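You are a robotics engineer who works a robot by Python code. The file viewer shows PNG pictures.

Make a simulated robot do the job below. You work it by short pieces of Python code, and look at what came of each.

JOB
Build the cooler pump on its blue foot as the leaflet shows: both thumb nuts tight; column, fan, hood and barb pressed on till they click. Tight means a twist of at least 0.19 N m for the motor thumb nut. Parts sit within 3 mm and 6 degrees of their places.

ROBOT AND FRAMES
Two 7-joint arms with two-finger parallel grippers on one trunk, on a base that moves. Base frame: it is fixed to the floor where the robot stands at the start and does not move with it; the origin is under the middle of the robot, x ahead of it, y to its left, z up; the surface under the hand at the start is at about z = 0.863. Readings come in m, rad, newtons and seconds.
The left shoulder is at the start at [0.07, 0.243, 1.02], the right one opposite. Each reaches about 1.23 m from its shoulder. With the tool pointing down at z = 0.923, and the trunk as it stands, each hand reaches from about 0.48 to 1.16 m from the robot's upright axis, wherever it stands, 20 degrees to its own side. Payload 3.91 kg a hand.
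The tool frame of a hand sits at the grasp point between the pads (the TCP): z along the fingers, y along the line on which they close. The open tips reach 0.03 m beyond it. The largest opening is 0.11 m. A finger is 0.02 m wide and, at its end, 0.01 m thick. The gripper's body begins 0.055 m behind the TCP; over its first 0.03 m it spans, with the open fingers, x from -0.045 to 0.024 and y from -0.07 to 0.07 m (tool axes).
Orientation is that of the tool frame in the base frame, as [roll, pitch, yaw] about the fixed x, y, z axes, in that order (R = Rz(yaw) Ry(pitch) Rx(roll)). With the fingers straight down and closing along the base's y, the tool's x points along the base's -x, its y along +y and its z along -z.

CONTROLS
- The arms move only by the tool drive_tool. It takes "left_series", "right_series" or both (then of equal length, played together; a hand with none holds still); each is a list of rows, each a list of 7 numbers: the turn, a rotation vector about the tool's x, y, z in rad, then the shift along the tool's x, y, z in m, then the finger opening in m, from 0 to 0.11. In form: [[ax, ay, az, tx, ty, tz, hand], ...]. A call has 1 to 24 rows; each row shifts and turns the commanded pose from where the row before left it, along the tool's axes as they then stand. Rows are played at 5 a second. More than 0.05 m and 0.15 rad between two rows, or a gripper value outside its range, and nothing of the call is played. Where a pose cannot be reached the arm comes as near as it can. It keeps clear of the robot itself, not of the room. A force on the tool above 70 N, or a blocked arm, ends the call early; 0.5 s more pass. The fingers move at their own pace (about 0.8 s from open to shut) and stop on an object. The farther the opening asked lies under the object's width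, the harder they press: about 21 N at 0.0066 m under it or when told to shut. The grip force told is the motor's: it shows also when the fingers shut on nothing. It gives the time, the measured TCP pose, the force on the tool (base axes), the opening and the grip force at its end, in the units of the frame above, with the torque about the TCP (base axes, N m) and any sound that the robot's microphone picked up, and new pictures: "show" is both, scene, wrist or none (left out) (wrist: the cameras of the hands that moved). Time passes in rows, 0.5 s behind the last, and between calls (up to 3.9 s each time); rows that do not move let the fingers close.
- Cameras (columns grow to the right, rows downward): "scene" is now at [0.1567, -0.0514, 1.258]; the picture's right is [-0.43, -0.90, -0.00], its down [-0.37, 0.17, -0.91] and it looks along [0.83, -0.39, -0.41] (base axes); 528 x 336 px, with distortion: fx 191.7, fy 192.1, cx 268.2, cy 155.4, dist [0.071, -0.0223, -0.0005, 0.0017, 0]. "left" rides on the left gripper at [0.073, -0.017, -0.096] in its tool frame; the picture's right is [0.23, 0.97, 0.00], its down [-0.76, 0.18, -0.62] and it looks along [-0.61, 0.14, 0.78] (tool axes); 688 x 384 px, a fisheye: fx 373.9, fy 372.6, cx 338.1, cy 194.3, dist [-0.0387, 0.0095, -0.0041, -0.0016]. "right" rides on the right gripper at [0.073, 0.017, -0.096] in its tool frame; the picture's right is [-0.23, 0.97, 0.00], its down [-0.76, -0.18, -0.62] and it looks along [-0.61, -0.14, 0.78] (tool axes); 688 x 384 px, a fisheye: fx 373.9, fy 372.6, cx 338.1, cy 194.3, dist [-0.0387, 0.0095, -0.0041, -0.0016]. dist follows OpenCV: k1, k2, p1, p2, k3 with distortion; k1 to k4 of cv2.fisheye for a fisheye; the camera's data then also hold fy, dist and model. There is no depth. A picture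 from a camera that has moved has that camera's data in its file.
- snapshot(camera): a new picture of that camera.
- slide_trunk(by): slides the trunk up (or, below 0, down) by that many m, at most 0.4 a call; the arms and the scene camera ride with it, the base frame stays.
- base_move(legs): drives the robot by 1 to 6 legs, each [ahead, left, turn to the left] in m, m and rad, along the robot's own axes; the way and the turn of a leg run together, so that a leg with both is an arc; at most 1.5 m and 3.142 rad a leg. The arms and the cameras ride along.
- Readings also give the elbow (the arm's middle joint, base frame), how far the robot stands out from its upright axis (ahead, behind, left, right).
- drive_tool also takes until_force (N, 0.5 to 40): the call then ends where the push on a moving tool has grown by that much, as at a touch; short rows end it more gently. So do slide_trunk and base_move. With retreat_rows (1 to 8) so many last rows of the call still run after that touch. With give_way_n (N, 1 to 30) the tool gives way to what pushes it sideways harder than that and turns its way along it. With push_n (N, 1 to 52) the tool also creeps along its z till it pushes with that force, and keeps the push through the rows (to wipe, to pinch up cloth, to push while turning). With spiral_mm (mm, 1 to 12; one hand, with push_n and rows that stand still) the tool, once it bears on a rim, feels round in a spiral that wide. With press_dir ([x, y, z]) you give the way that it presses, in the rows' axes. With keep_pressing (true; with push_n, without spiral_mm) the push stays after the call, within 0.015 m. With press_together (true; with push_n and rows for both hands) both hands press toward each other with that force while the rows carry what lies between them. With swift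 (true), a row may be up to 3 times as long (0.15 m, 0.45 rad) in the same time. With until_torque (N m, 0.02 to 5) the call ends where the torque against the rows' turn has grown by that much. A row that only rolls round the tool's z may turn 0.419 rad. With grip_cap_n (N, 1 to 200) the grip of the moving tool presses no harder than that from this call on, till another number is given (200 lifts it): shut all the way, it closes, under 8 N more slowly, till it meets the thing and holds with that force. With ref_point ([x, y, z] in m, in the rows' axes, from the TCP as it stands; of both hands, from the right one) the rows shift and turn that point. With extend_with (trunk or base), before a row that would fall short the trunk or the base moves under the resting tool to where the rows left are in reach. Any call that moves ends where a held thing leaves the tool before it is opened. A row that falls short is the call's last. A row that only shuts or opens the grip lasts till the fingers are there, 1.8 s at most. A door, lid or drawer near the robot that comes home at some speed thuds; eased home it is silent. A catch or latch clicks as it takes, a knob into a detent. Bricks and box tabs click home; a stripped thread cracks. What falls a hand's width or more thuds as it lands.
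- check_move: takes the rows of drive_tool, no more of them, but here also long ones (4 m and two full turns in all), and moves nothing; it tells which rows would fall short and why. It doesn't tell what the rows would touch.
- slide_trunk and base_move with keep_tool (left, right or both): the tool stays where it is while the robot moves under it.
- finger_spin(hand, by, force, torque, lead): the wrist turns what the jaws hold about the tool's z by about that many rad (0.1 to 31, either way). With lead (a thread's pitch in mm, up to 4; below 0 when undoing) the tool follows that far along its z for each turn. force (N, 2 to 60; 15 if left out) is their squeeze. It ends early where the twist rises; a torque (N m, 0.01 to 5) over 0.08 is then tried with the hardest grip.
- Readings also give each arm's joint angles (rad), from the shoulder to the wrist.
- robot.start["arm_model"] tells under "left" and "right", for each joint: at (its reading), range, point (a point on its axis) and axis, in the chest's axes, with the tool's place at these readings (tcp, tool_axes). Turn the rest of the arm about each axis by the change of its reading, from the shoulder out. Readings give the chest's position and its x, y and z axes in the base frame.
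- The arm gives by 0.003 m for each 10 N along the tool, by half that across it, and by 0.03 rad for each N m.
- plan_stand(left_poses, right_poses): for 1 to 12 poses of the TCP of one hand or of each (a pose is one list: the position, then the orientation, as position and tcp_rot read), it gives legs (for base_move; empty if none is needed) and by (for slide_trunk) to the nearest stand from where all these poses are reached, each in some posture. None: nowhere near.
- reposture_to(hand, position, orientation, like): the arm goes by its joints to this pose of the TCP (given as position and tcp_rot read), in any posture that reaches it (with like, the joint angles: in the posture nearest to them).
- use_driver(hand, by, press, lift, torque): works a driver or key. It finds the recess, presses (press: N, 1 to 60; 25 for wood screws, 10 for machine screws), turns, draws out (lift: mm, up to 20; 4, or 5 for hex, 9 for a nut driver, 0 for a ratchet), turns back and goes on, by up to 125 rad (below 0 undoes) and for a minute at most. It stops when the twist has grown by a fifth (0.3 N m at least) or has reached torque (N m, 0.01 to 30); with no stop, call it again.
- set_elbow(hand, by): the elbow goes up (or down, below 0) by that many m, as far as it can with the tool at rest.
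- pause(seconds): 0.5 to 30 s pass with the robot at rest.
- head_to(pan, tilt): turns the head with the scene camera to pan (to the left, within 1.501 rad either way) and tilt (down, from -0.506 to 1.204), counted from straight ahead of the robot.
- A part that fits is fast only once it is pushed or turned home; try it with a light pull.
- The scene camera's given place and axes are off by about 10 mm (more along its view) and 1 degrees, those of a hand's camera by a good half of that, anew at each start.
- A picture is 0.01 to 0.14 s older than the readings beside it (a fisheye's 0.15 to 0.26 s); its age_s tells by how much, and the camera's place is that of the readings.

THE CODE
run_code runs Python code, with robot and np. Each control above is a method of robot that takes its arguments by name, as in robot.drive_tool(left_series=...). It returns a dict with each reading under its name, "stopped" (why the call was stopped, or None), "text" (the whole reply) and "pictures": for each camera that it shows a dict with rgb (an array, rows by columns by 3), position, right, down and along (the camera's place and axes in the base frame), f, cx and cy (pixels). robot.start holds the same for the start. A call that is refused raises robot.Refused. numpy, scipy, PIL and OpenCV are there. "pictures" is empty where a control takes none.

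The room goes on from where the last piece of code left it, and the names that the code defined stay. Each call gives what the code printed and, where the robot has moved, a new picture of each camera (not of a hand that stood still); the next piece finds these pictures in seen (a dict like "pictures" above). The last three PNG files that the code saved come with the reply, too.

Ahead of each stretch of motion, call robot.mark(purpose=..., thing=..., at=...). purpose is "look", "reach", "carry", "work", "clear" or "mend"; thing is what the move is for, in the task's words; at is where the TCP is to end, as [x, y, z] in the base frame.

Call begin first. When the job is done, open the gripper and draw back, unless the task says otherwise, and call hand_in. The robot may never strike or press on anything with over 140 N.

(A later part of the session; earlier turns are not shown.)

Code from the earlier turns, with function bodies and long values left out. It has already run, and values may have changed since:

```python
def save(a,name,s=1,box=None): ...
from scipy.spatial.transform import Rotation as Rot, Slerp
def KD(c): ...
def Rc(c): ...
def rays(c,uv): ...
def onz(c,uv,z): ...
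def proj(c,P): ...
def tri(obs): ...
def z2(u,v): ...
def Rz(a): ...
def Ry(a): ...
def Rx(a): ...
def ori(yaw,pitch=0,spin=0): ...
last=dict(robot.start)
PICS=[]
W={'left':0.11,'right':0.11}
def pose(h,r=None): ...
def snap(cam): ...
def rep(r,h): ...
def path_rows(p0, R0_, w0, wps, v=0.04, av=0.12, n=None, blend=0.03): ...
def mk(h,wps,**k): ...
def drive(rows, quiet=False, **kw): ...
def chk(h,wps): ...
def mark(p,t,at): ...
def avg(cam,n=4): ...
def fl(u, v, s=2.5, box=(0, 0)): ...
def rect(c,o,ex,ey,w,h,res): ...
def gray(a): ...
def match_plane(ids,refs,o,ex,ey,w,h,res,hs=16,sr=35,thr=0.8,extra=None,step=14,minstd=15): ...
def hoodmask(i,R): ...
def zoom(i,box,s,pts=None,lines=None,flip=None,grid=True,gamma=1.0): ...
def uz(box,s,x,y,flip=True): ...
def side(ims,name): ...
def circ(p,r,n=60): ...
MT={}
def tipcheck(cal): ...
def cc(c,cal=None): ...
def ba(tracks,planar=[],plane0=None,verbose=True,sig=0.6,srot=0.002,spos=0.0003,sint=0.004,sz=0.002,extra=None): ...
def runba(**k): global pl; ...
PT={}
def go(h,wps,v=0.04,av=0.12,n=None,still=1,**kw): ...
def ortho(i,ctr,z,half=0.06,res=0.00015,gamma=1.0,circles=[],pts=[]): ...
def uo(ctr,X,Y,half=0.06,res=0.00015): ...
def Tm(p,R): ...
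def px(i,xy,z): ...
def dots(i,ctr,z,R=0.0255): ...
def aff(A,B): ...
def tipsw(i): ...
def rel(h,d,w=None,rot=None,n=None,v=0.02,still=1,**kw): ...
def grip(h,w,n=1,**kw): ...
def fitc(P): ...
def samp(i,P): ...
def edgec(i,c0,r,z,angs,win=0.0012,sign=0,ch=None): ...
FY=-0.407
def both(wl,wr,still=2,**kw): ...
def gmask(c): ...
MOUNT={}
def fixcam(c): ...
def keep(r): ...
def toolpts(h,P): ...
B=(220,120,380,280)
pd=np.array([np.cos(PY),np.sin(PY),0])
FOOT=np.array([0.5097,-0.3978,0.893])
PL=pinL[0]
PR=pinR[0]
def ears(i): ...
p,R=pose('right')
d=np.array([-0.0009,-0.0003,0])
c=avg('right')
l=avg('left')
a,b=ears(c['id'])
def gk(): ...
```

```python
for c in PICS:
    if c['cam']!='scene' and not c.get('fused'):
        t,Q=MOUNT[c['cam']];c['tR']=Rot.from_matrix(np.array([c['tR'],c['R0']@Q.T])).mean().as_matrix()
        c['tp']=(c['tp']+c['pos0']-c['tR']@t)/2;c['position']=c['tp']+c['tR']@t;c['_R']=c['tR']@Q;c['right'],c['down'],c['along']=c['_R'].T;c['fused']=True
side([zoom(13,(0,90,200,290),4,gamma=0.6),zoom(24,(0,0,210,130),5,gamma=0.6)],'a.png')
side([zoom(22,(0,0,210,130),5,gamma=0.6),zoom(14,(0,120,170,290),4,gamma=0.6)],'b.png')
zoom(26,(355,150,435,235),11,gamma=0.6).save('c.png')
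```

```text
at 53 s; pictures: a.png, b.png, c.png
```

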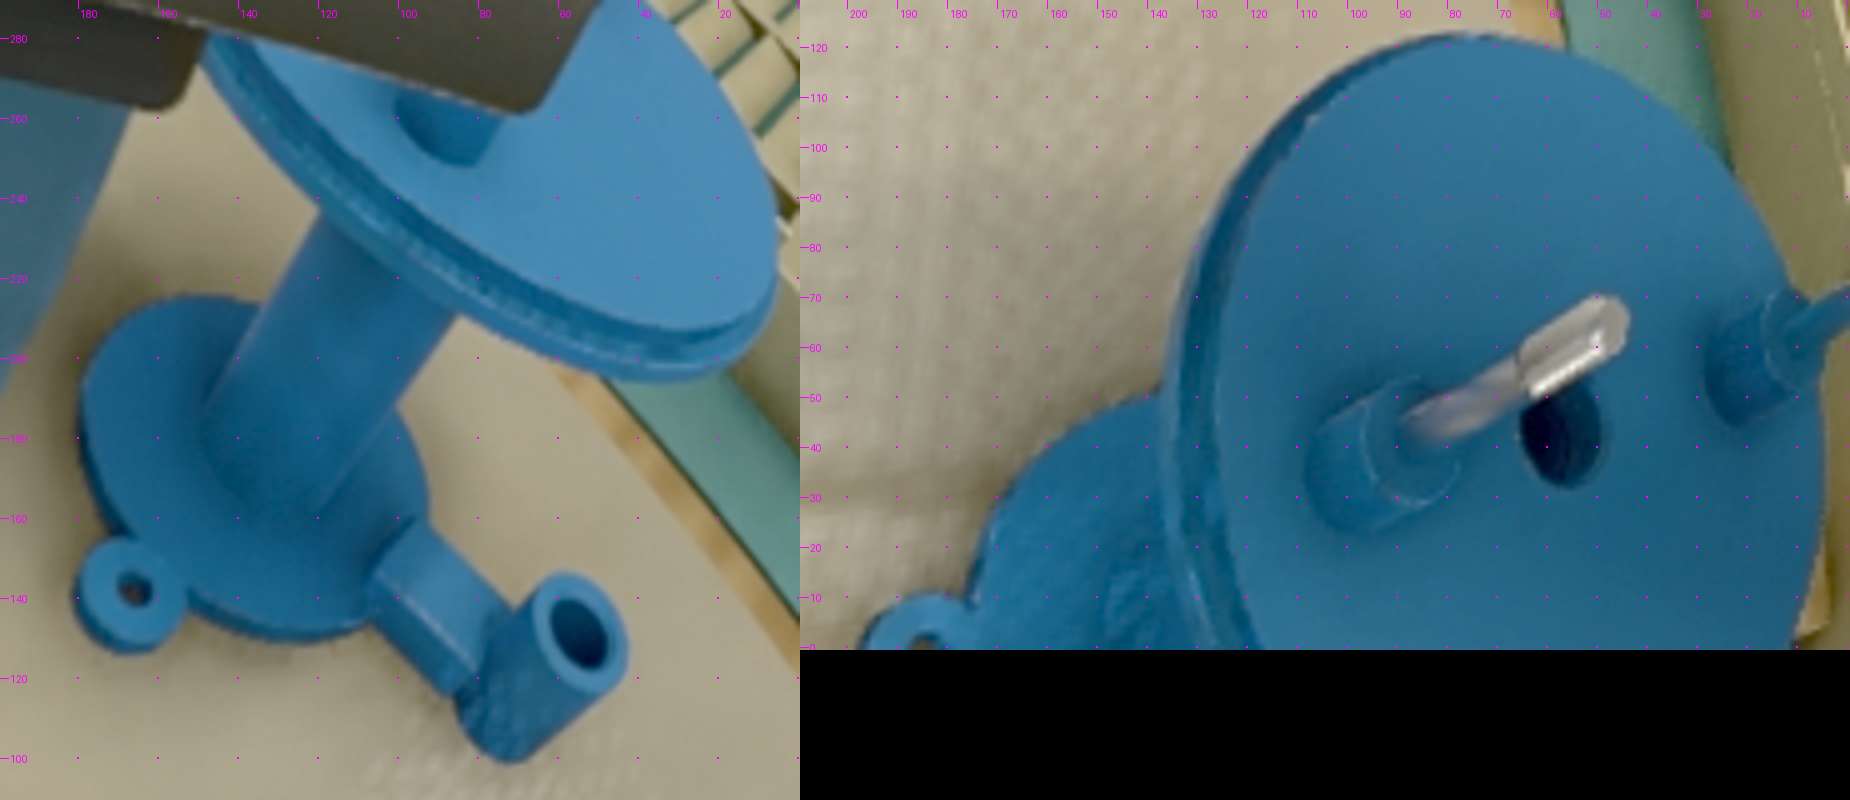

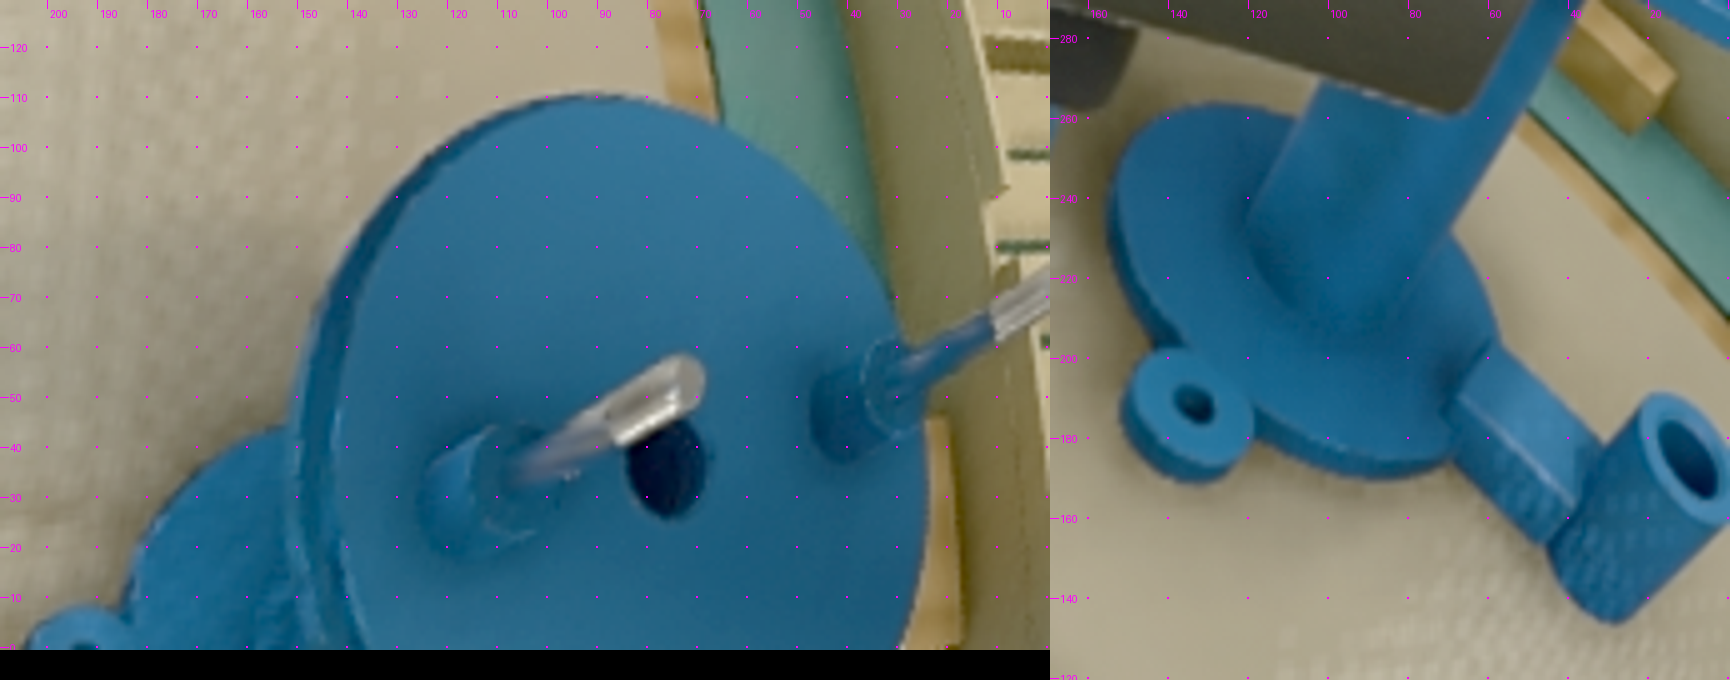

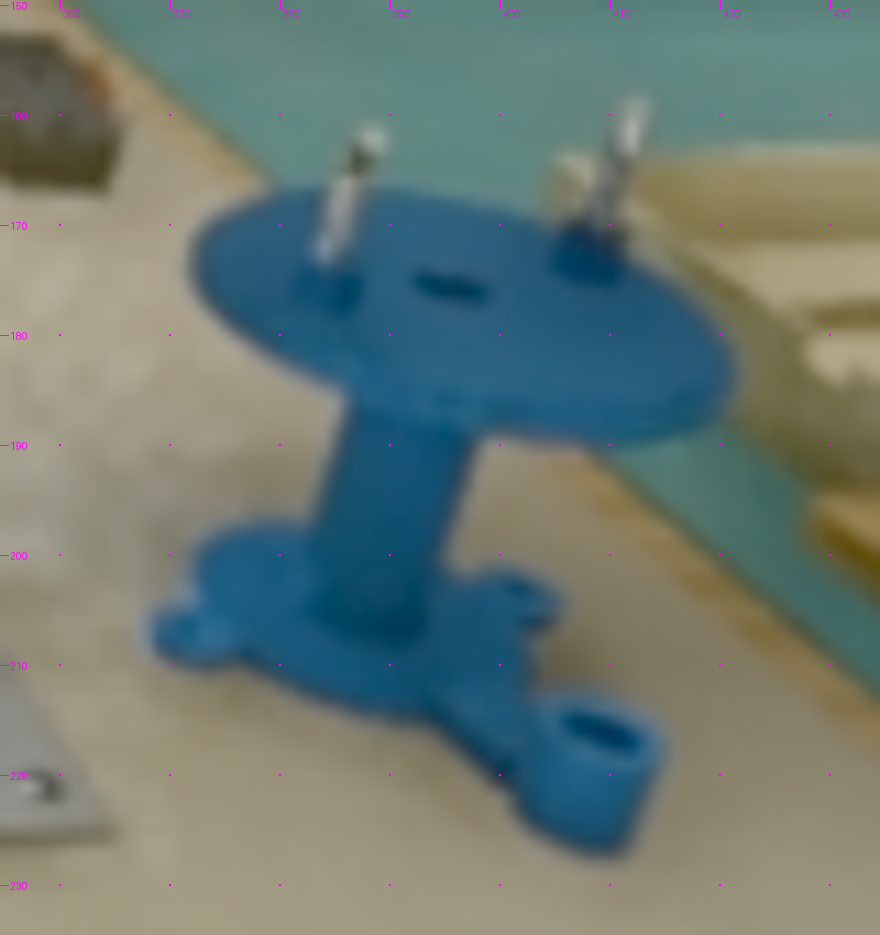

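```python
Ba=(0,90,200,290);Bb=(0,0,210,130);Bc=(0,120,170,290);Bs=(355,150,435,235)
MT['cEarL']=[(13,uz(Ba,4,135,589)),(14,uz(Bc,4,1194-1050,404)),(26,uz(Bs,11,194,630,False))]
MT['cOut']=[(13,uz(Ba,4,580,634)),(14,uz(Bc,4,1689-1050,460)),(26,uz(Bs,11,600,731,False))]
MT['cHole']=[(24,uz(Bb,5,1563-800,436)),(22,uz(Bb,5,667,469)),(26,uz(Bs,11,450,288,False))]
MT['cStudL']=[(24,uz(Bb,5,1611-800,321)),(22,uz(Bb,5,686,379)),(26,uz(Bs,11,372,134,False))]
MT['pinL']=[(28,uz(B,5,1035-812,507)),(24,px(24,uo([0.5093,-0.3974],89,232,0.055,0.00014),0.893))]
del MT['pinL']
runba(srot=0.0015,spos=0.0006,sz=0.0005)
ch=PT['cHole']
side([ortho(22,ch,ch[2],0.065,0.00017,gamma=0.6),ortho(13,ch+[-0.015,0,0],0.868,0.075,0.0002,gamma=0.6)],'a.png')
```

```text
left [ 0.0075  0.002  -0.0119 -0.0041 -0.0051  0.0093  0.0001 -0.0006  0.0036 -0.0012] 
   +- [0.0027 0.0035 0.0011 0.0003 0.0004 0.0008 0.0017 0.003  0.0025 0.0014]
right [ 0.0043 -0.001  -0.0001  0.0005  0.0002  0.0028  0.002  -0.0004 -0.0016 -0.0001] 
   +- [0.0046 0.0046 0.0015 0.0006 0.0006 0.0009 0.0028 0.0035 0.0032 0.0017]
scene [-0.0236 -0.0157  0.0147 -0.0027  0.0114  0.0071 -0.0001 -0.0006 -0.0017 -0.0002] 
   +- [0.0062 0.0064 0.0028 0.0043 0.0037 0.003  0.0038 0.0036 0.0037 0.0019]
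tip [0.0096 0.0553 0.0299] cost 46.764157500695745
0 115 0.12 [-0.1  0.1  0.   0.   0.  -0. ]
1 97 0.12 [ 0.2  0.2  0.6 -0.3 -0.  -0.3]
2 33 0.07 [ 0.5 -0.3  0.2 -0.  -0.2 -0.2]
3 123 0.09 [ 1.  -0.8 -0.2 -0.8 -0.6  0.2]
4 106 0.11 [-2.2  1.7  0.7  1.3  1.1 -0.6]
5 18 0.12 [ 0.8 -0.7  0.  -0.4 -0.3  0. ]
7 8 0.17 [ 0.3 -0.  -0.1  0.  -0.1  0. ]
10 11 0.09 [ 0.8  0.6  0.1  0.1 -0.5  0.4]
13 25 0.11 [ 0.4  0.1  0.4  0.1 -0.2 -0.3]
14 2 0.16 [-0.2 -0.2 -0.2 -0.2  0.2 -0.1]
16 24 0.14 [-1.  -0.3 -0.2 -0.3  0.4 -0.4]
17 35 0.11 [ 0.6  0.3 -1.   0.3 -0.5  0.3]
18 36 0.13 [-0.3 -0.2  0.6  0.3  0.2  0.6]
22 2 0.19 [ 0.3 -0.1  0.3  0.  -0.2 -0.1]
24 2 0.18 [-0.3 -0.  -0.3 -0.1  0.2  0. ]
26 4 0.12 [-0.3 -0.2  0.1 -0.   0.1  0. ]
outlet [ 0.4478 -0.3715  0.8936] [0.3 0.1 0.2 0.3 0.2]
scrFL [ 0.4616 -0.3138  0.8687] [0.1 0.2 0.1 0.1]
scrFR [ 0.4154 -0.4206  0.868 ] [0.2 0.2 0.4 0.1 0.3]
plFL [ 0.4552 -0.2995  0.8668] [0.2 0.2 0.1]
plFR [ 0.4004 -0.4258  0.8674] [0.4 0.3 0.2]
plBL [ 0.5808 -0.3542  0.8661] [0.1 0.2 0.  0.1]
strainer [ 0.5708 -0.1744  0.8752] [0.  0.1]
bush [0.5465 0.01   0.8865] [0.  0.1]
fan [ 0.6654 -0.3041  0.8735] [0.5 0.8 0.3 0.2 0.2 0.3]
knob [ 0.7276 -0.1605  0.9573] [0.1 0.1]
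m1 [ 0.6384 -0.6722  0.8856] [0.1 0.2 0.2]
m2 [ 0.6661 -0.6911  0.8863] [0.3 0.3 0.3]
m3 [ 0.6944 -0.7102  0.8858] [0.4 0.3 0.4]
ear1 [ 0.6686 -0.5356  0.8611] [0.2 0.7 0.2 0.1 0.7]
st0 [ 0.5695 -0.1737  0.8791] [0.1 0.1]
st1 [ 0.5928 -0.1742  0.8787] [0.1 0. ]
st2 [ 0.5463 -0.1735  0.879 ] [0. 0.]
st3 [ 0.5672 -0.1504  0.88  ] [0. 0.]
st4 [ 0.5672 -0.197   0.8788] [0.1 0. ]
ear2 [ 0.7469 -0.5843  0.8611] [0.3 0.3]
shaft [ 0.5855 -0.5654  1.0474] [0.1 0.1]
cEarL [ 0.4395 -0.5011  0.865 ] [0.2 0.2 0.2]
cOut [ 0.3618 -0.5264  0.8876] [0.2 0.1 0.1]
cHole [ 0.4278 -0.5438  0.9639] [0.3 0.3 0.1]
cStudL [ 0.4373 -0.513   1.0086] [0.1 0.1 0.3]
at 53 s; pictures: a.png
```

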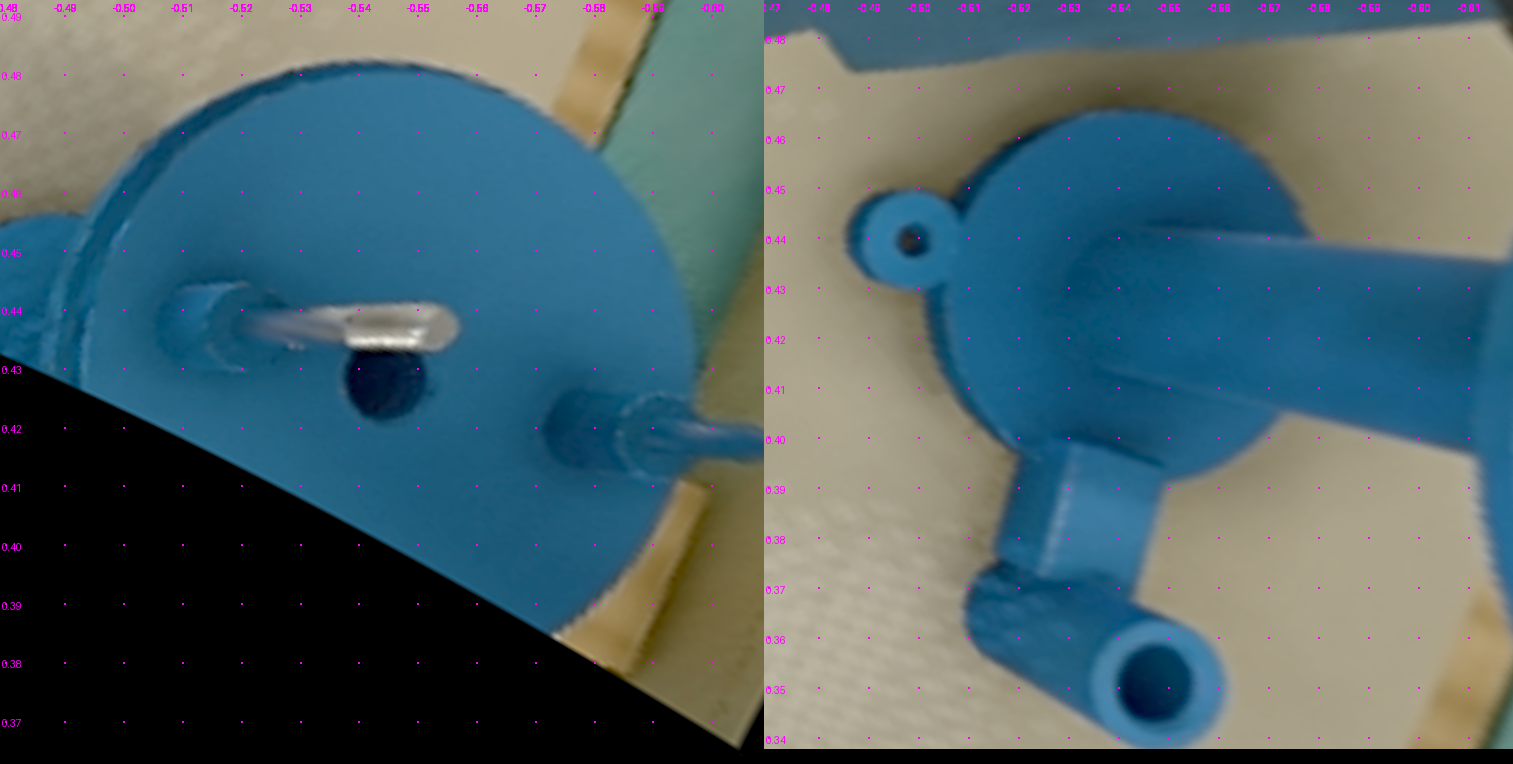

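```python
EST={h:dict(p=pose(h)[0],P=0.7**2,camseen=None,meas=pose(h)[0]) for h in('left','right')}
def meas(h): return np.array(last[h+'_position'],float),Rot.from_euler('xyz',last[h+'_tcp_rot']).as_matrix()
def pose(h): return EST[h]['p'].copy(),meas(h)[1]
def upd(h,z):
    e=EST[h];k=e['P']/(e['P']+0.7**2);e['p']=e['p']+k*(z-e['p']);e['P']*=1-k
def keep(r,moved={}):
    for k,v in r.items():
        if k!='pictures': last[k]=v
    for h in EST:
        e=EST[h];z=meas(h)[0]
        if h in moved or np.linalg.norm(z-e['meas'])>0.0004:
            d=moved.get(h)
            if d is None: e['P']=100 if h in moved or np.linalg.norm(z-e['p'])>0.003 else e['P']+0.1
            else:
                e['p']=e['p']+d[0];e['P']+=min(0.25+10*d[1],1.0)**2
                if np.linalg.norm(z-e['p'])>0.004: e['P']=100
            upd(h,z)
        e['meas']=z
    for k,c in r.get('pictures',{}).items():
        c=dict(c);c['cam']=k
        if k!='scene':
            t,Q=MOUNT[k];c['pos0']=np.array(c['position']);c['R0']=Rc(c);e=EST[k]
            c['tR']=Rot.from_matrix(np.array([meas(k)[1],c['R0']@Q.T])).mean().as_matrix()
            if e['camseen'] is None or np.linalg.norm(e['camseen']-c['pos0'])>0.0004: upd(k,c['pos0']-c['tR']@t)
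            e['camseen']=c['pos0'];c['tp']=e['p'].copy();c['w']=last[k+'_width'];c['fused']=True
            c['position']=c['tp']+c['tR']@t;c['_R']=c['tR']@Q;c['right'],c['down'],c['along']=c['_R'].T
        c['id']=len(PICS);PICS.append(c)
    return r
def rep(r,h):
    print('t',r.get('time_s'),'stop:',r.get('stopped'),'\n ',h,np.array(r[h+'_position']),'est',EST[h]['p'],np.array(r[h+'_tcp_rot']),'F',r[h+'_ft_force'],'T',r[h+'_torque'],'w',r[h+'_width'],'g',r[h+'_grip_force'])
    known=set(robot.start.keys());o='left' if h=='right' else 'right'
    for ln in r['text'].split('\n'):
        k=ln.split(':')[0]
        if k not in known and not k.startswith(o) and not k.startswith('stopped in'): print('   ',ln)
def drive(rows,quiet=False,**kw):
    n=max(len(v) for v in rows.values())
    for h in rows: rows[h]=rows[h]+[[0,0,0,0,0,0,rows[h][-1][6]]]*(n-len(rows[h]))
    for i in range(0,n,24):
        mv={}
        for h,v in rows.items():
            R=meas(h)[1];d=np.zeros(3);L=0
            for q in v[i:i+24]: d+=R@np.array(q[3:6]);R=R@Rot.from_rotvec(q[:3]).as_matrix();L+=np.linalg.norm(q[3:6])+0.1*np.linalg.norm(q[:3])
            mv[h]=(d,L)
        r=robot.drive_tool(**{h+'_series':[[float(x) for x in q] for q in v[i:i+24]] for h,v in rows.items()},**kw)
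        if r['stopped'] or any(k in kw for k in('push_n','give_way_n')): mv={h:None for h in mv}
        keep(r,mv)
        for h,v in rows.items(): W[h]=v[i:i+24][-1][6]
        if r['stopped']: break
    if not quiet:
        for h in rows: rep(r,h)
    return r
mark('clear','gasket',[0.535,-0.34,1.12])
grip('right',0.03,grip_cap_n=200)
p,R=pose('right');CY=-0.265
mark('reach','column',[ch[0],ch[1],0.991])
r=go('right',[(p-0.006*pd+[0,0,0.03],),(p-0.01*pd+[0,0,0.18],),([0.505,-0.38,1.135],ori(-1.45),0.06),([0.44,-0.52,1.11],ori(-0.5),0.11),([ch[0],ch[1],1.06],ori(CY))],v=0.04,av=0.13,still=2)
c=avg('right');l=avg('left')
side([ortho(c['id'],ch,0.965,0.065,0.00015,gamma=0.6),zoom(l['id'],(260,190,390,275),6,gamma=0.7)],'a.png')
```

```text
t 53.2 stop: None 
  right [ 0.5313 -0.3507  0.923 ] est [ 0.5314 -0.3508  0.923 ] [-3.137  0.011  1.145] F [-0.9, -0.2, 1.1] T [-0.01, 0.04, 0.0] w 0.0303 g 0.1
    right_mean force: [-0.05, -0.23, 0.0]
    right joints allow a turn about the tool's z of: [0.349, -5.934]
t 57.9 stop: None 
  right [ 0.4264 -0.5425  1.0586] est [ 0.4268 -0.5429  1.059 ] [-3.14   0.008  2.877] F [0.0, 0.8, 0.6] T [-0.04, 0.0, -0.03] w 0.1099 g 0.0
    right_mean force: [0.01, -0.19, -0.38]
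    right joints allow a turn about the tool's z of: [2.618, -3.84]
right pic 47
left pic 48
at 58 s; pictures: scene, right, a.png
```

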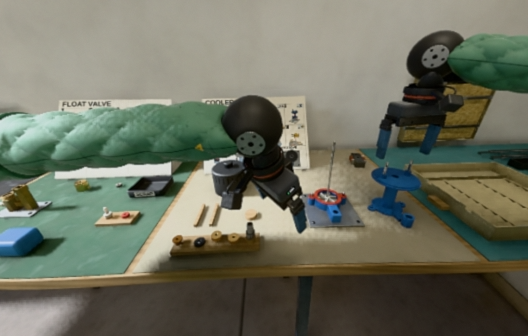

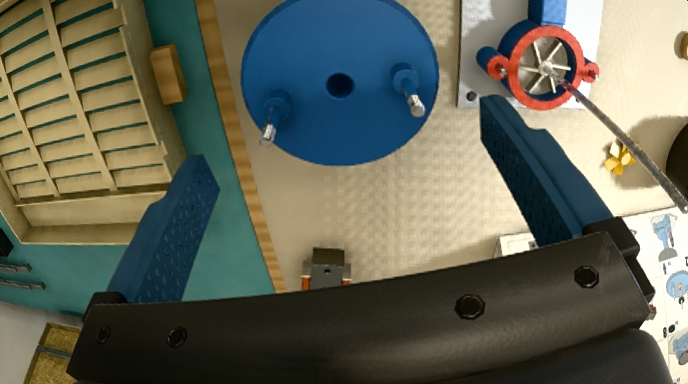

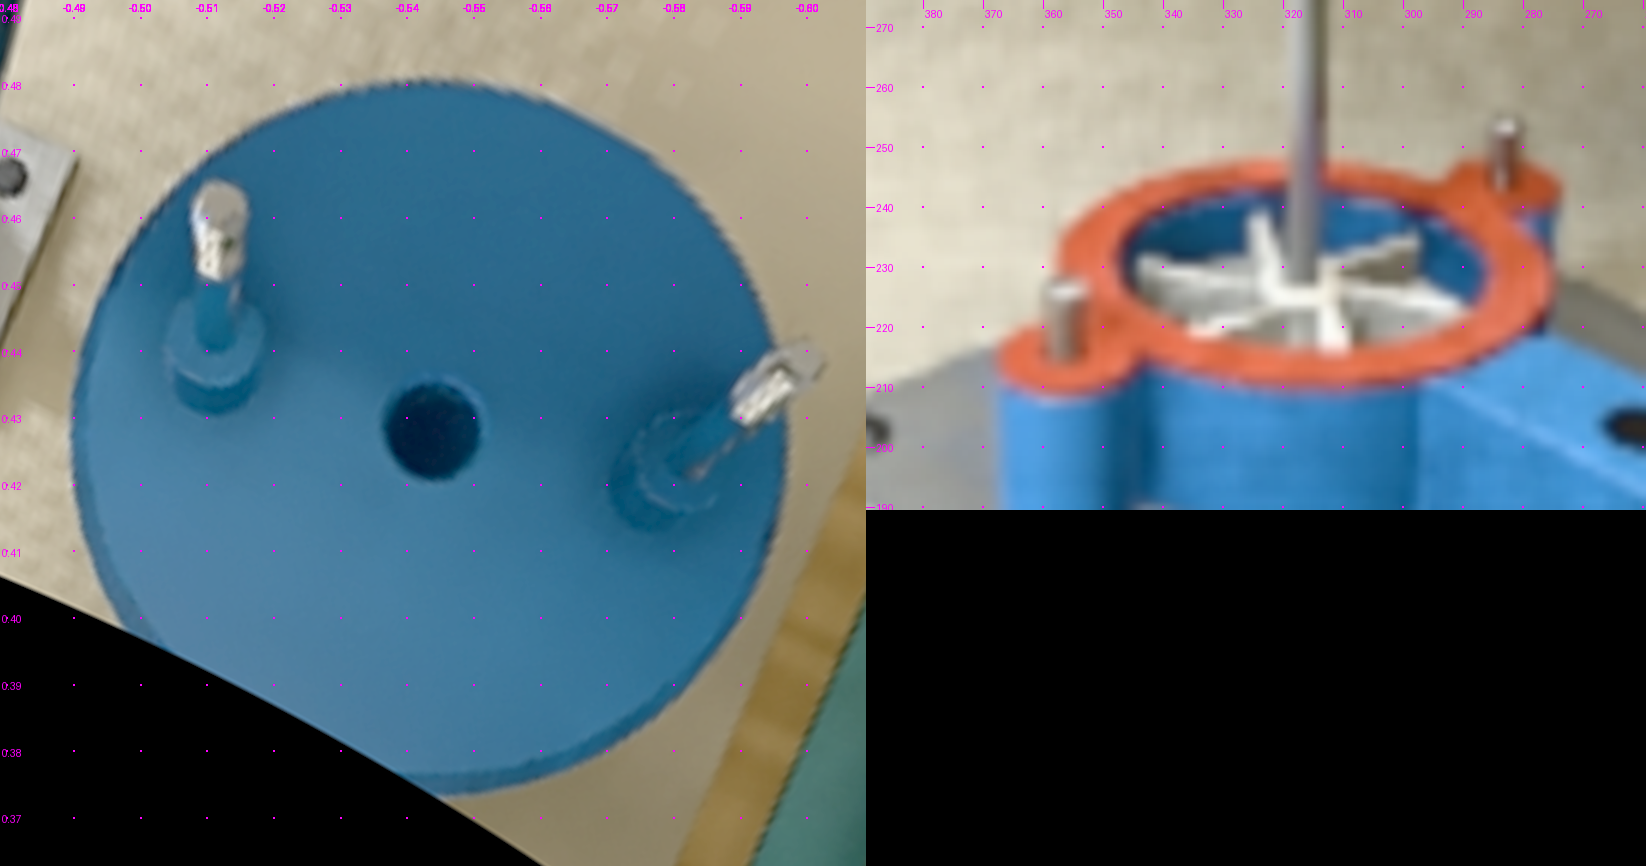

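```python
f=edgec(47,ch,0.0523,0.965,[(-60,40)],0.0015)
f2=edgec(47,ch,0.0545,0.960,[(80,120),(180,250)],0.0015)
edgec(47,ch,0.0072,0.965,[(60,270)],0.001)
cx_,cy_=0.4284,-0.5438
side([zoom(13,(0,180,160,290),7,gamma=0.6,lines=[circ([cx_,cy_,0.965],0.052),circ([cx_,cy_,0.961],0.052),circ([cx_,cy_,0.957],0.055)]),zoom(20,(140,190,250,310),6.5,gamma=0.6,lines=[circ([cx_,cy_,0.965],0.052),circ([cx_,cy_,0.957],0.055),circ([cx_,cy_,0.863],0.038)])],'a.png')
```

```text
circle [ 0.4274 -0.5434  0.0536] n 30 of 34 sd 0.16
circle [ 0.429  -0.5441  0.0554] n 36 of 38 sd 0.14
circle [ 0.4282 -0.5436  0.0074] n 66 of 70 sd 0.19
at 58 s; pictures: a.png
```

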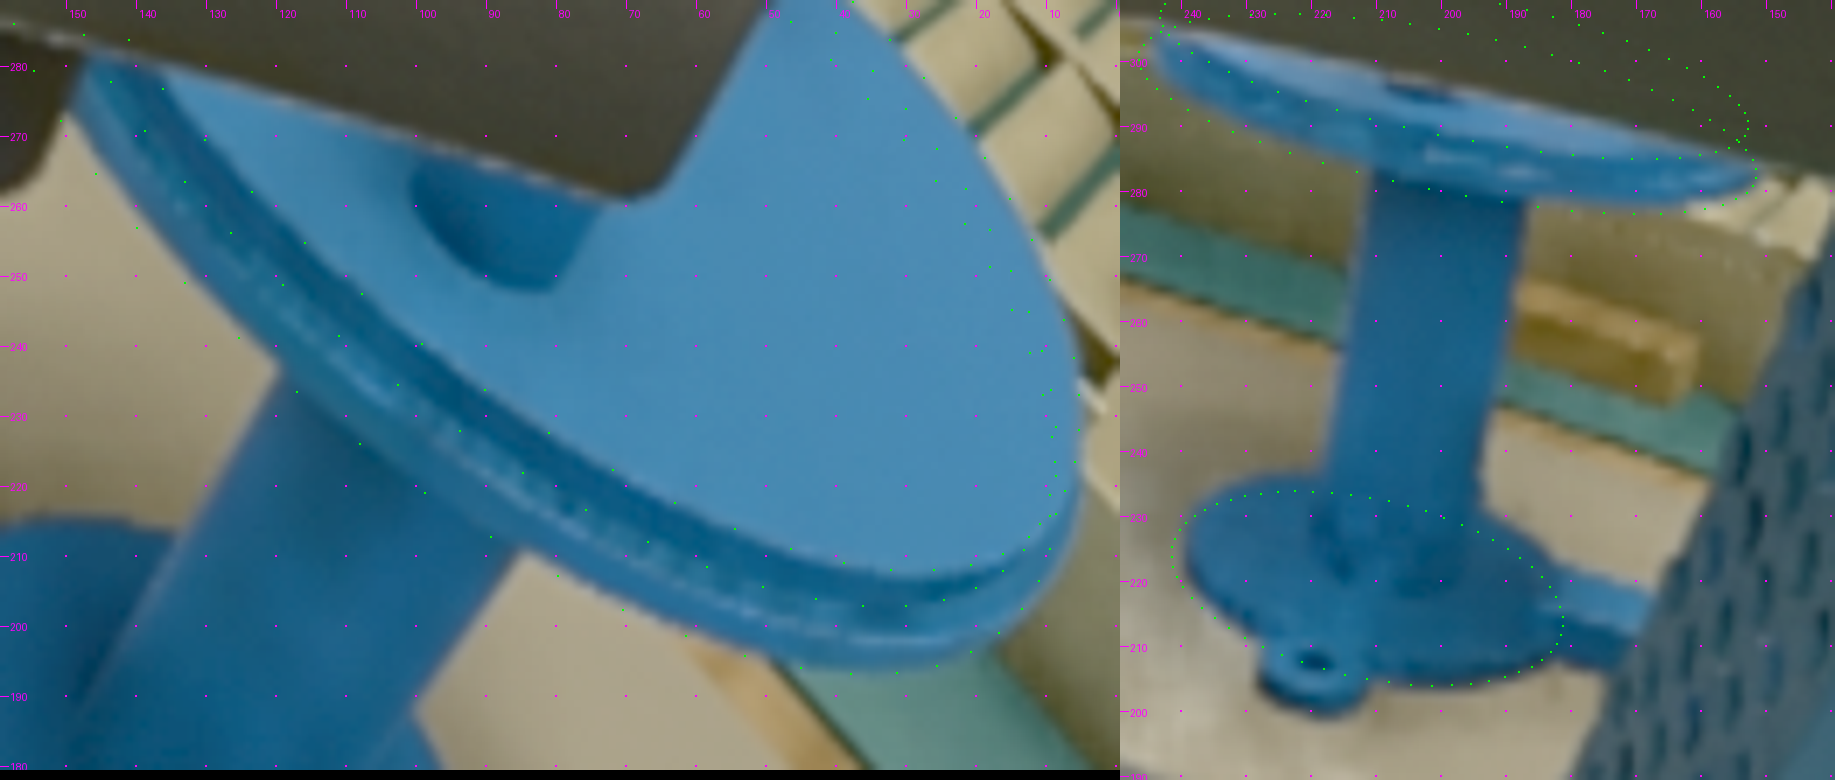

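```python
r=go('right',[([0.4282,-0.5436,1.0],ori(CY))],v=0.025,still=2)
c=avg('right');i=c['id']
f=edgec(i,ch,0.0072,0.965,[(60,270)],0.001)
print((np.r_[f[:2],0.965]-c['tp'])@c['tR'])
ortho(i,ch,0.965,0.07,0.00013,gamma=0.6,circles=[(f[0],f[1],0.052)]).save('a.png')
```

```text
t 59.1 stop: None 
  right [ 0.4291 -0.5439  1.001 ] est [ 0.4288 -0.5438  1.0007] [-3.14  -0.008  2.876] F [-0.1, 0.6, 0.3] T [0.0, -0.02, 0.0] w 0.1099 g 0.1
    right_mean force: [0.22, -0.05, -0.07]
    right joints allow a turn about the tool's z of: [2.618, -3.84]
right pic 49
circle [ 0.4282 -0.5434  0.007 ] n 62 of 70 sd 0.11
[ 0.0006 -0.      0.0361]
at 59 s; pictures: scene, right, a.png
```

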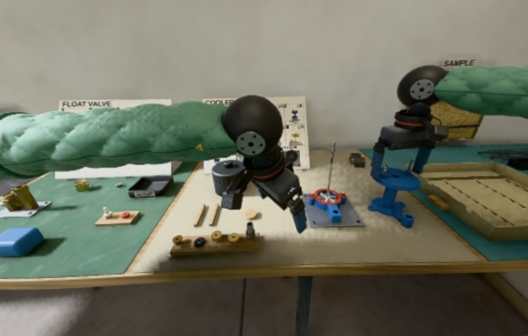

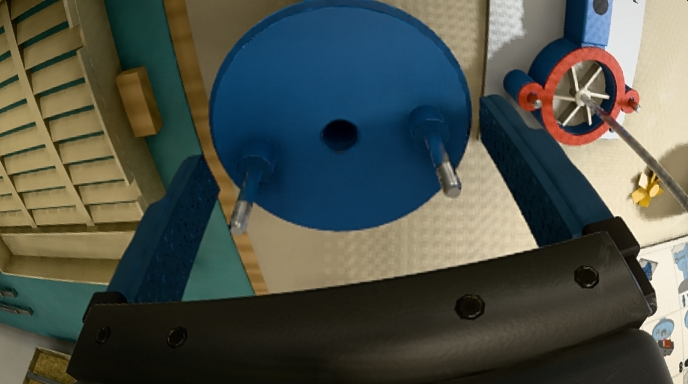

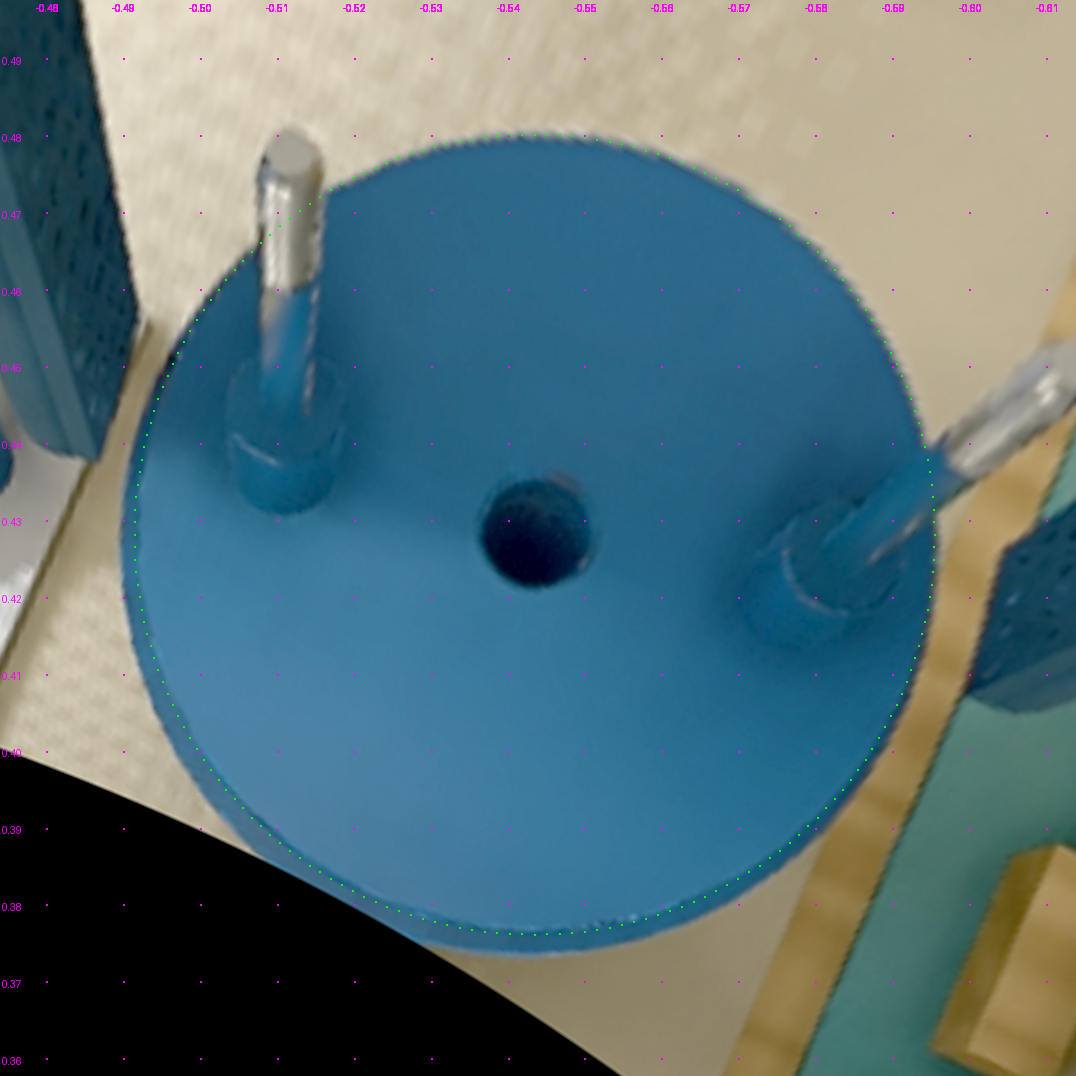

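```python
rows=mk('right',[(pose('right')[0]+[0,0,-0.012],None,0.107)],v=0.0015)
for q in rows: q[6]=0.1069
r=drive({'right':rows},until_force=3)
c=avg('right');i=c['id']
f=edgec(i,ch,0.0072,0.965,[(60,270)],0.001)
print((np.r_[f[:2],0.965]-c['tp'])@c['tR'])
zoom(i,(160,0,540,260),4,gamma=0.6).save('a.png')
```

```text
t 61.4 stop: stopped in row 9 (right hand): the force on the tool changed by as much as was asked; the commanded pose now lies on the row's line, as far along as the tool got 
  right [ 0.428  -0.5438  0.9926] est [ 0.428  -0.5438  0.9926] [ 3.141 -0.008  2.876] F [-0.1, -0.7, -0.4] T [0.04, 0.06, 0.01] w 0.1073 g 0.1
    right joints allow a turn about the tool's z of: [2.618, -3.84]
right pic 50
circle [ 0.4278 -0.5438  0.007 ] n 57 of 70 sd 0.15
[ 0.0001 -0.0004  0.0284]
at 61 s; pictures: scene, right, a.png
```

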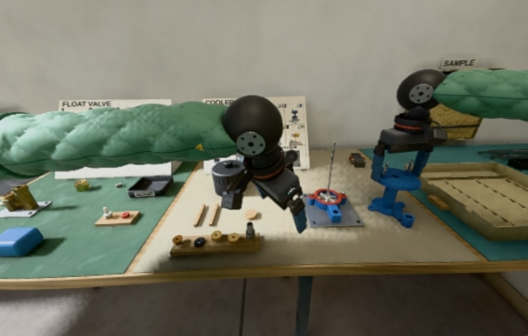

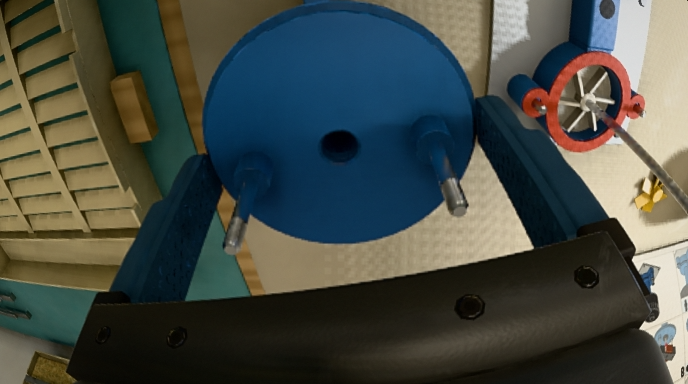

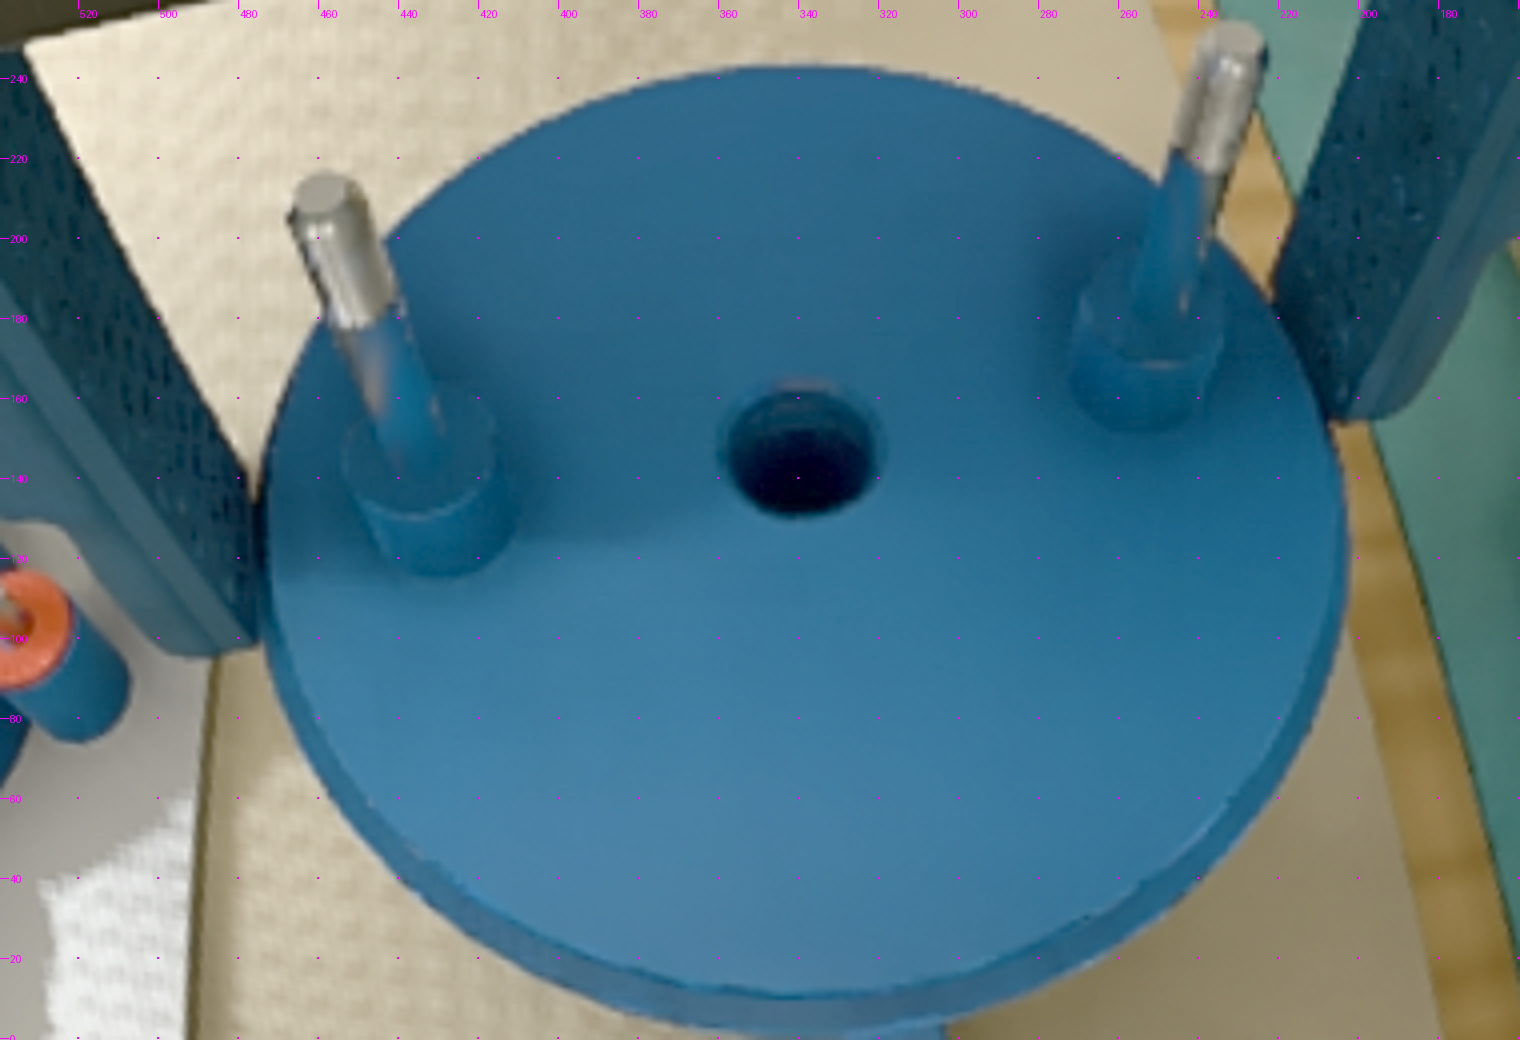

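```python
r=drive({'right':[[0,0,0,0,0,0.0005,0.1069],[0,0,0,0,0,0,0.085],[0,0,0,0,0,0,0.085]]})
c=avg('right');i=c['id'];l=avg('left');s=avg('scene')
f=edgec(i,ch,0.0072,0.9655,[(60,270)],0.001)
print((np.r_[f[:2],0.9655]-c['tp'])@c['tR'])
Bz=(160,0,540,260)
sl=tri([(cc(50),uz(Bz,4,324,194)),(cc(22),uz(Bb,5,686,379)),(cc(47),px(47,uo(ch,219,205,0.065,0.00015),0.965))]);print(sl)
a=onz(cc(50),uz(Bz,4,324,194),sl[0][2]);b=onz(cc(50),uz(Bz,4,1233,41),sl[0][2]);print(a,b,(a+b)/2,np.linalg.norm(a-b),np.arctan2(*(a-b)[1::-1])-np.pi/2)
SH=np.array([[FOOT[0],FOOT[1],z] for z in np.linspace(0.89,1.063,30)])
side([zoom(47,(520,50,688,230),5,lines=[SH]),zoom(s['id'],(315,130,350,210),11,lines=[SH]),zoom(34,(330,70,390,230),5.5,lines=[SH])],'a.png')
p,R=pose('right')
chk('right',[(p+[0,0,0.1],),(p+[0.02,0.04,0.215],),([FOOT[0],FOOT[1],1.215],ori(FY)),([FOOT[0],FOOT[1],1.02],)])
```

```text
t 62.3 stop: None 
  right [ 0.428  -0.5438  0.9928] est [ 0.4282 -0.5436  0.9928] [ 3.138 -0.008  2.876] F [0.7, 1.9, 2.2] T [0.01, 0.02, -0.04] w 0.1035 g 21.3
    right_mean force: [-0.55, 1.1, 1.72]
    right joints allow a turn about the tool's z of: [2.618, -3.84]
right pic 51
left pic 52
scene pic 53
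circle [ 0.4271 -0.5436  0.007 ] n 60 of 70 sd 0.22
[ 0.0008 -0.0003  0.0273]
(array([ 0.4374, -0.511 ,  1.011 ]), [array([ 0.8, -1.1]), array([-0.2,  0.3]), array([-0.4,  0.4])])
[ 0.4376 -0.5113  1.011 ] [ 0.42   -0.5769  1.011 ] [ 0.4288 -0.5441  1.011 ] 0.06788615553611746 -0.2633294429117994
every row is in reach
at 62 s; pictures: scene, right, a.png
```

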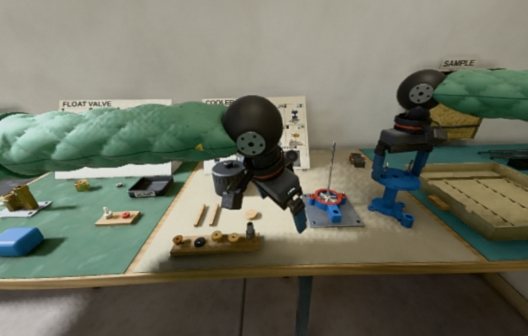

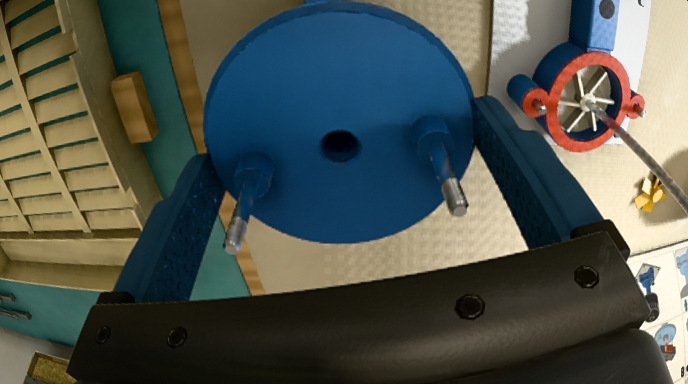

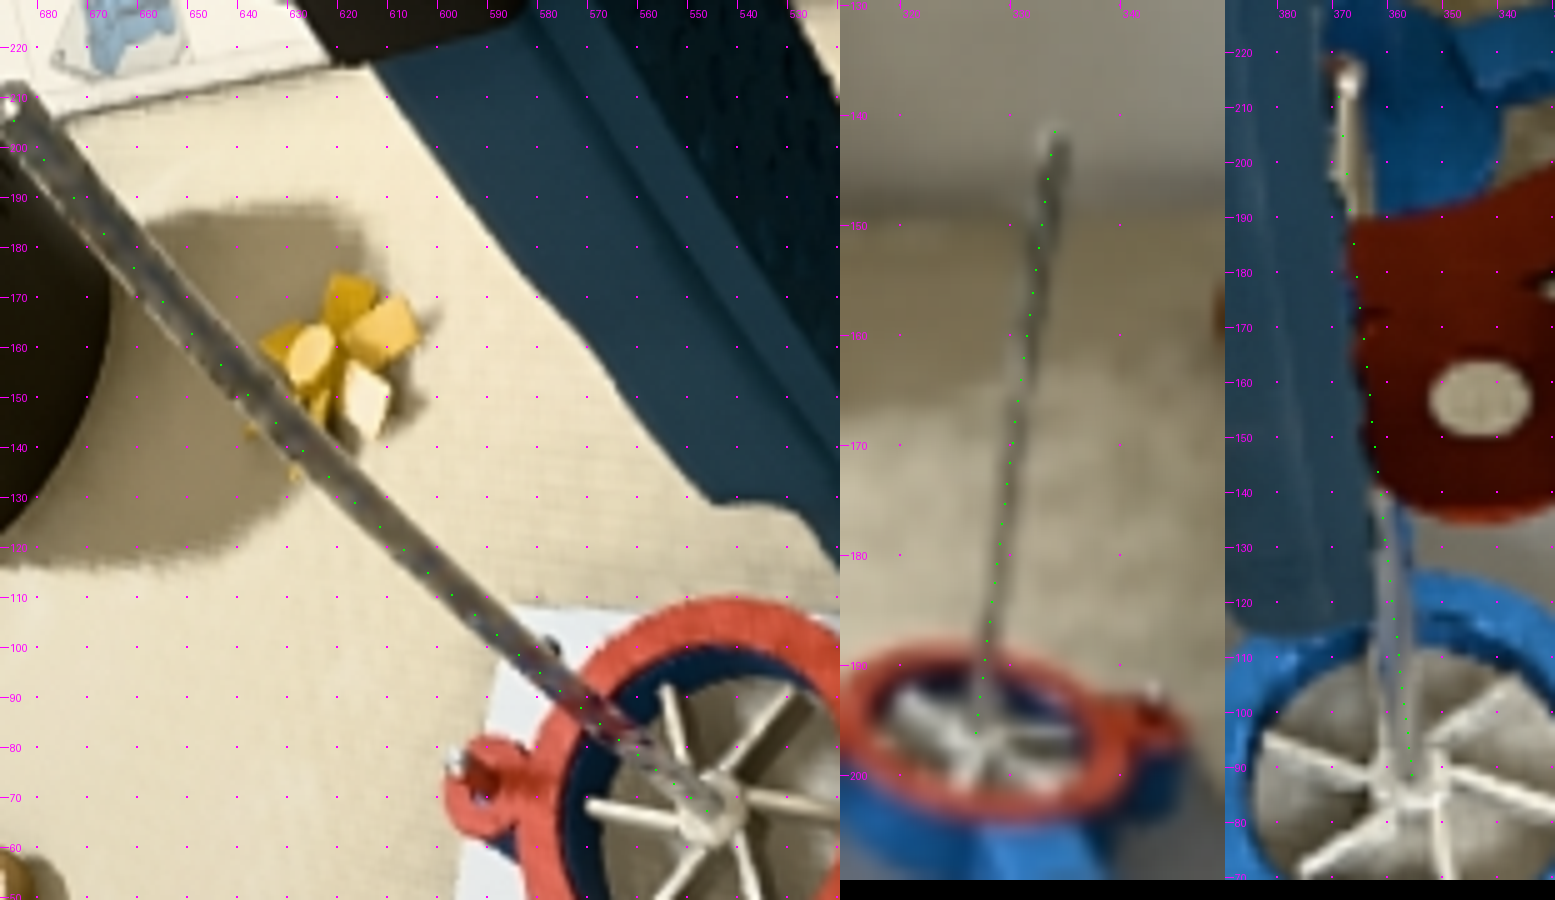

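```python
p,R=pose('right');CB=(np.array([0.4277,-0.5437,0.863])-p)@R;Rcol0=R.copy();Rc1=Rz(-0.410+0.263)@R;print(CB)
mark('carry','column',[FOOT[0],FOOT[1],1.024])
t=np.array([FOOT[0],FOOT[1],1.070])-Rc1@CB
r=go('right',[(p+[0,0,0.03],),(p+[0.015,0.025,0.19],),(p+[0.035,0.06,0.222],),(t+[-0.003,-0.005,0.012],Rc1),(t,)],v=0.03,still=2)
c=avg('right');s=avg('scene');i=c['id']
b=c['tp']+c['tR']@CB;print(b,Rot.from_matrix(c['tR']@Rc1.T).as_rotvec())
side([zoom(i,(160,0,540,260),2.5,gamma=0.6),zoom(s['id'],(305,80,370,170),9,gamma=0.6,lines=[circ(b,0.038),SH])],'a.png')
zoom(51,(160,0,540,260),2.5,gamma=0.6).save('b.png')
```

```text
[-0.0006 -0.0007  0.1298]
t 65.8 stop: None 
  right [ 0.5075 -0.3953  1.2011] est [ 0.5083 -0.396   1.2007] [-3.136 -0.006  2.73 ] F [0.7, -0.6, -2.2] T [-0.02, 0.0, -0.04] w 0.1035 g 21.0
    right_mean force: [-0.08, 0.11, -2.03]
    right joints allow a turn about the tool's z of: [2.269, -4.363]
right pic 54
scene pic 55
[ 0.5073 -0.3967  1.0713] [-0.0076  0.0019  0.0018]
at 66 s; pictures: scene, right, a.png, b.png
```

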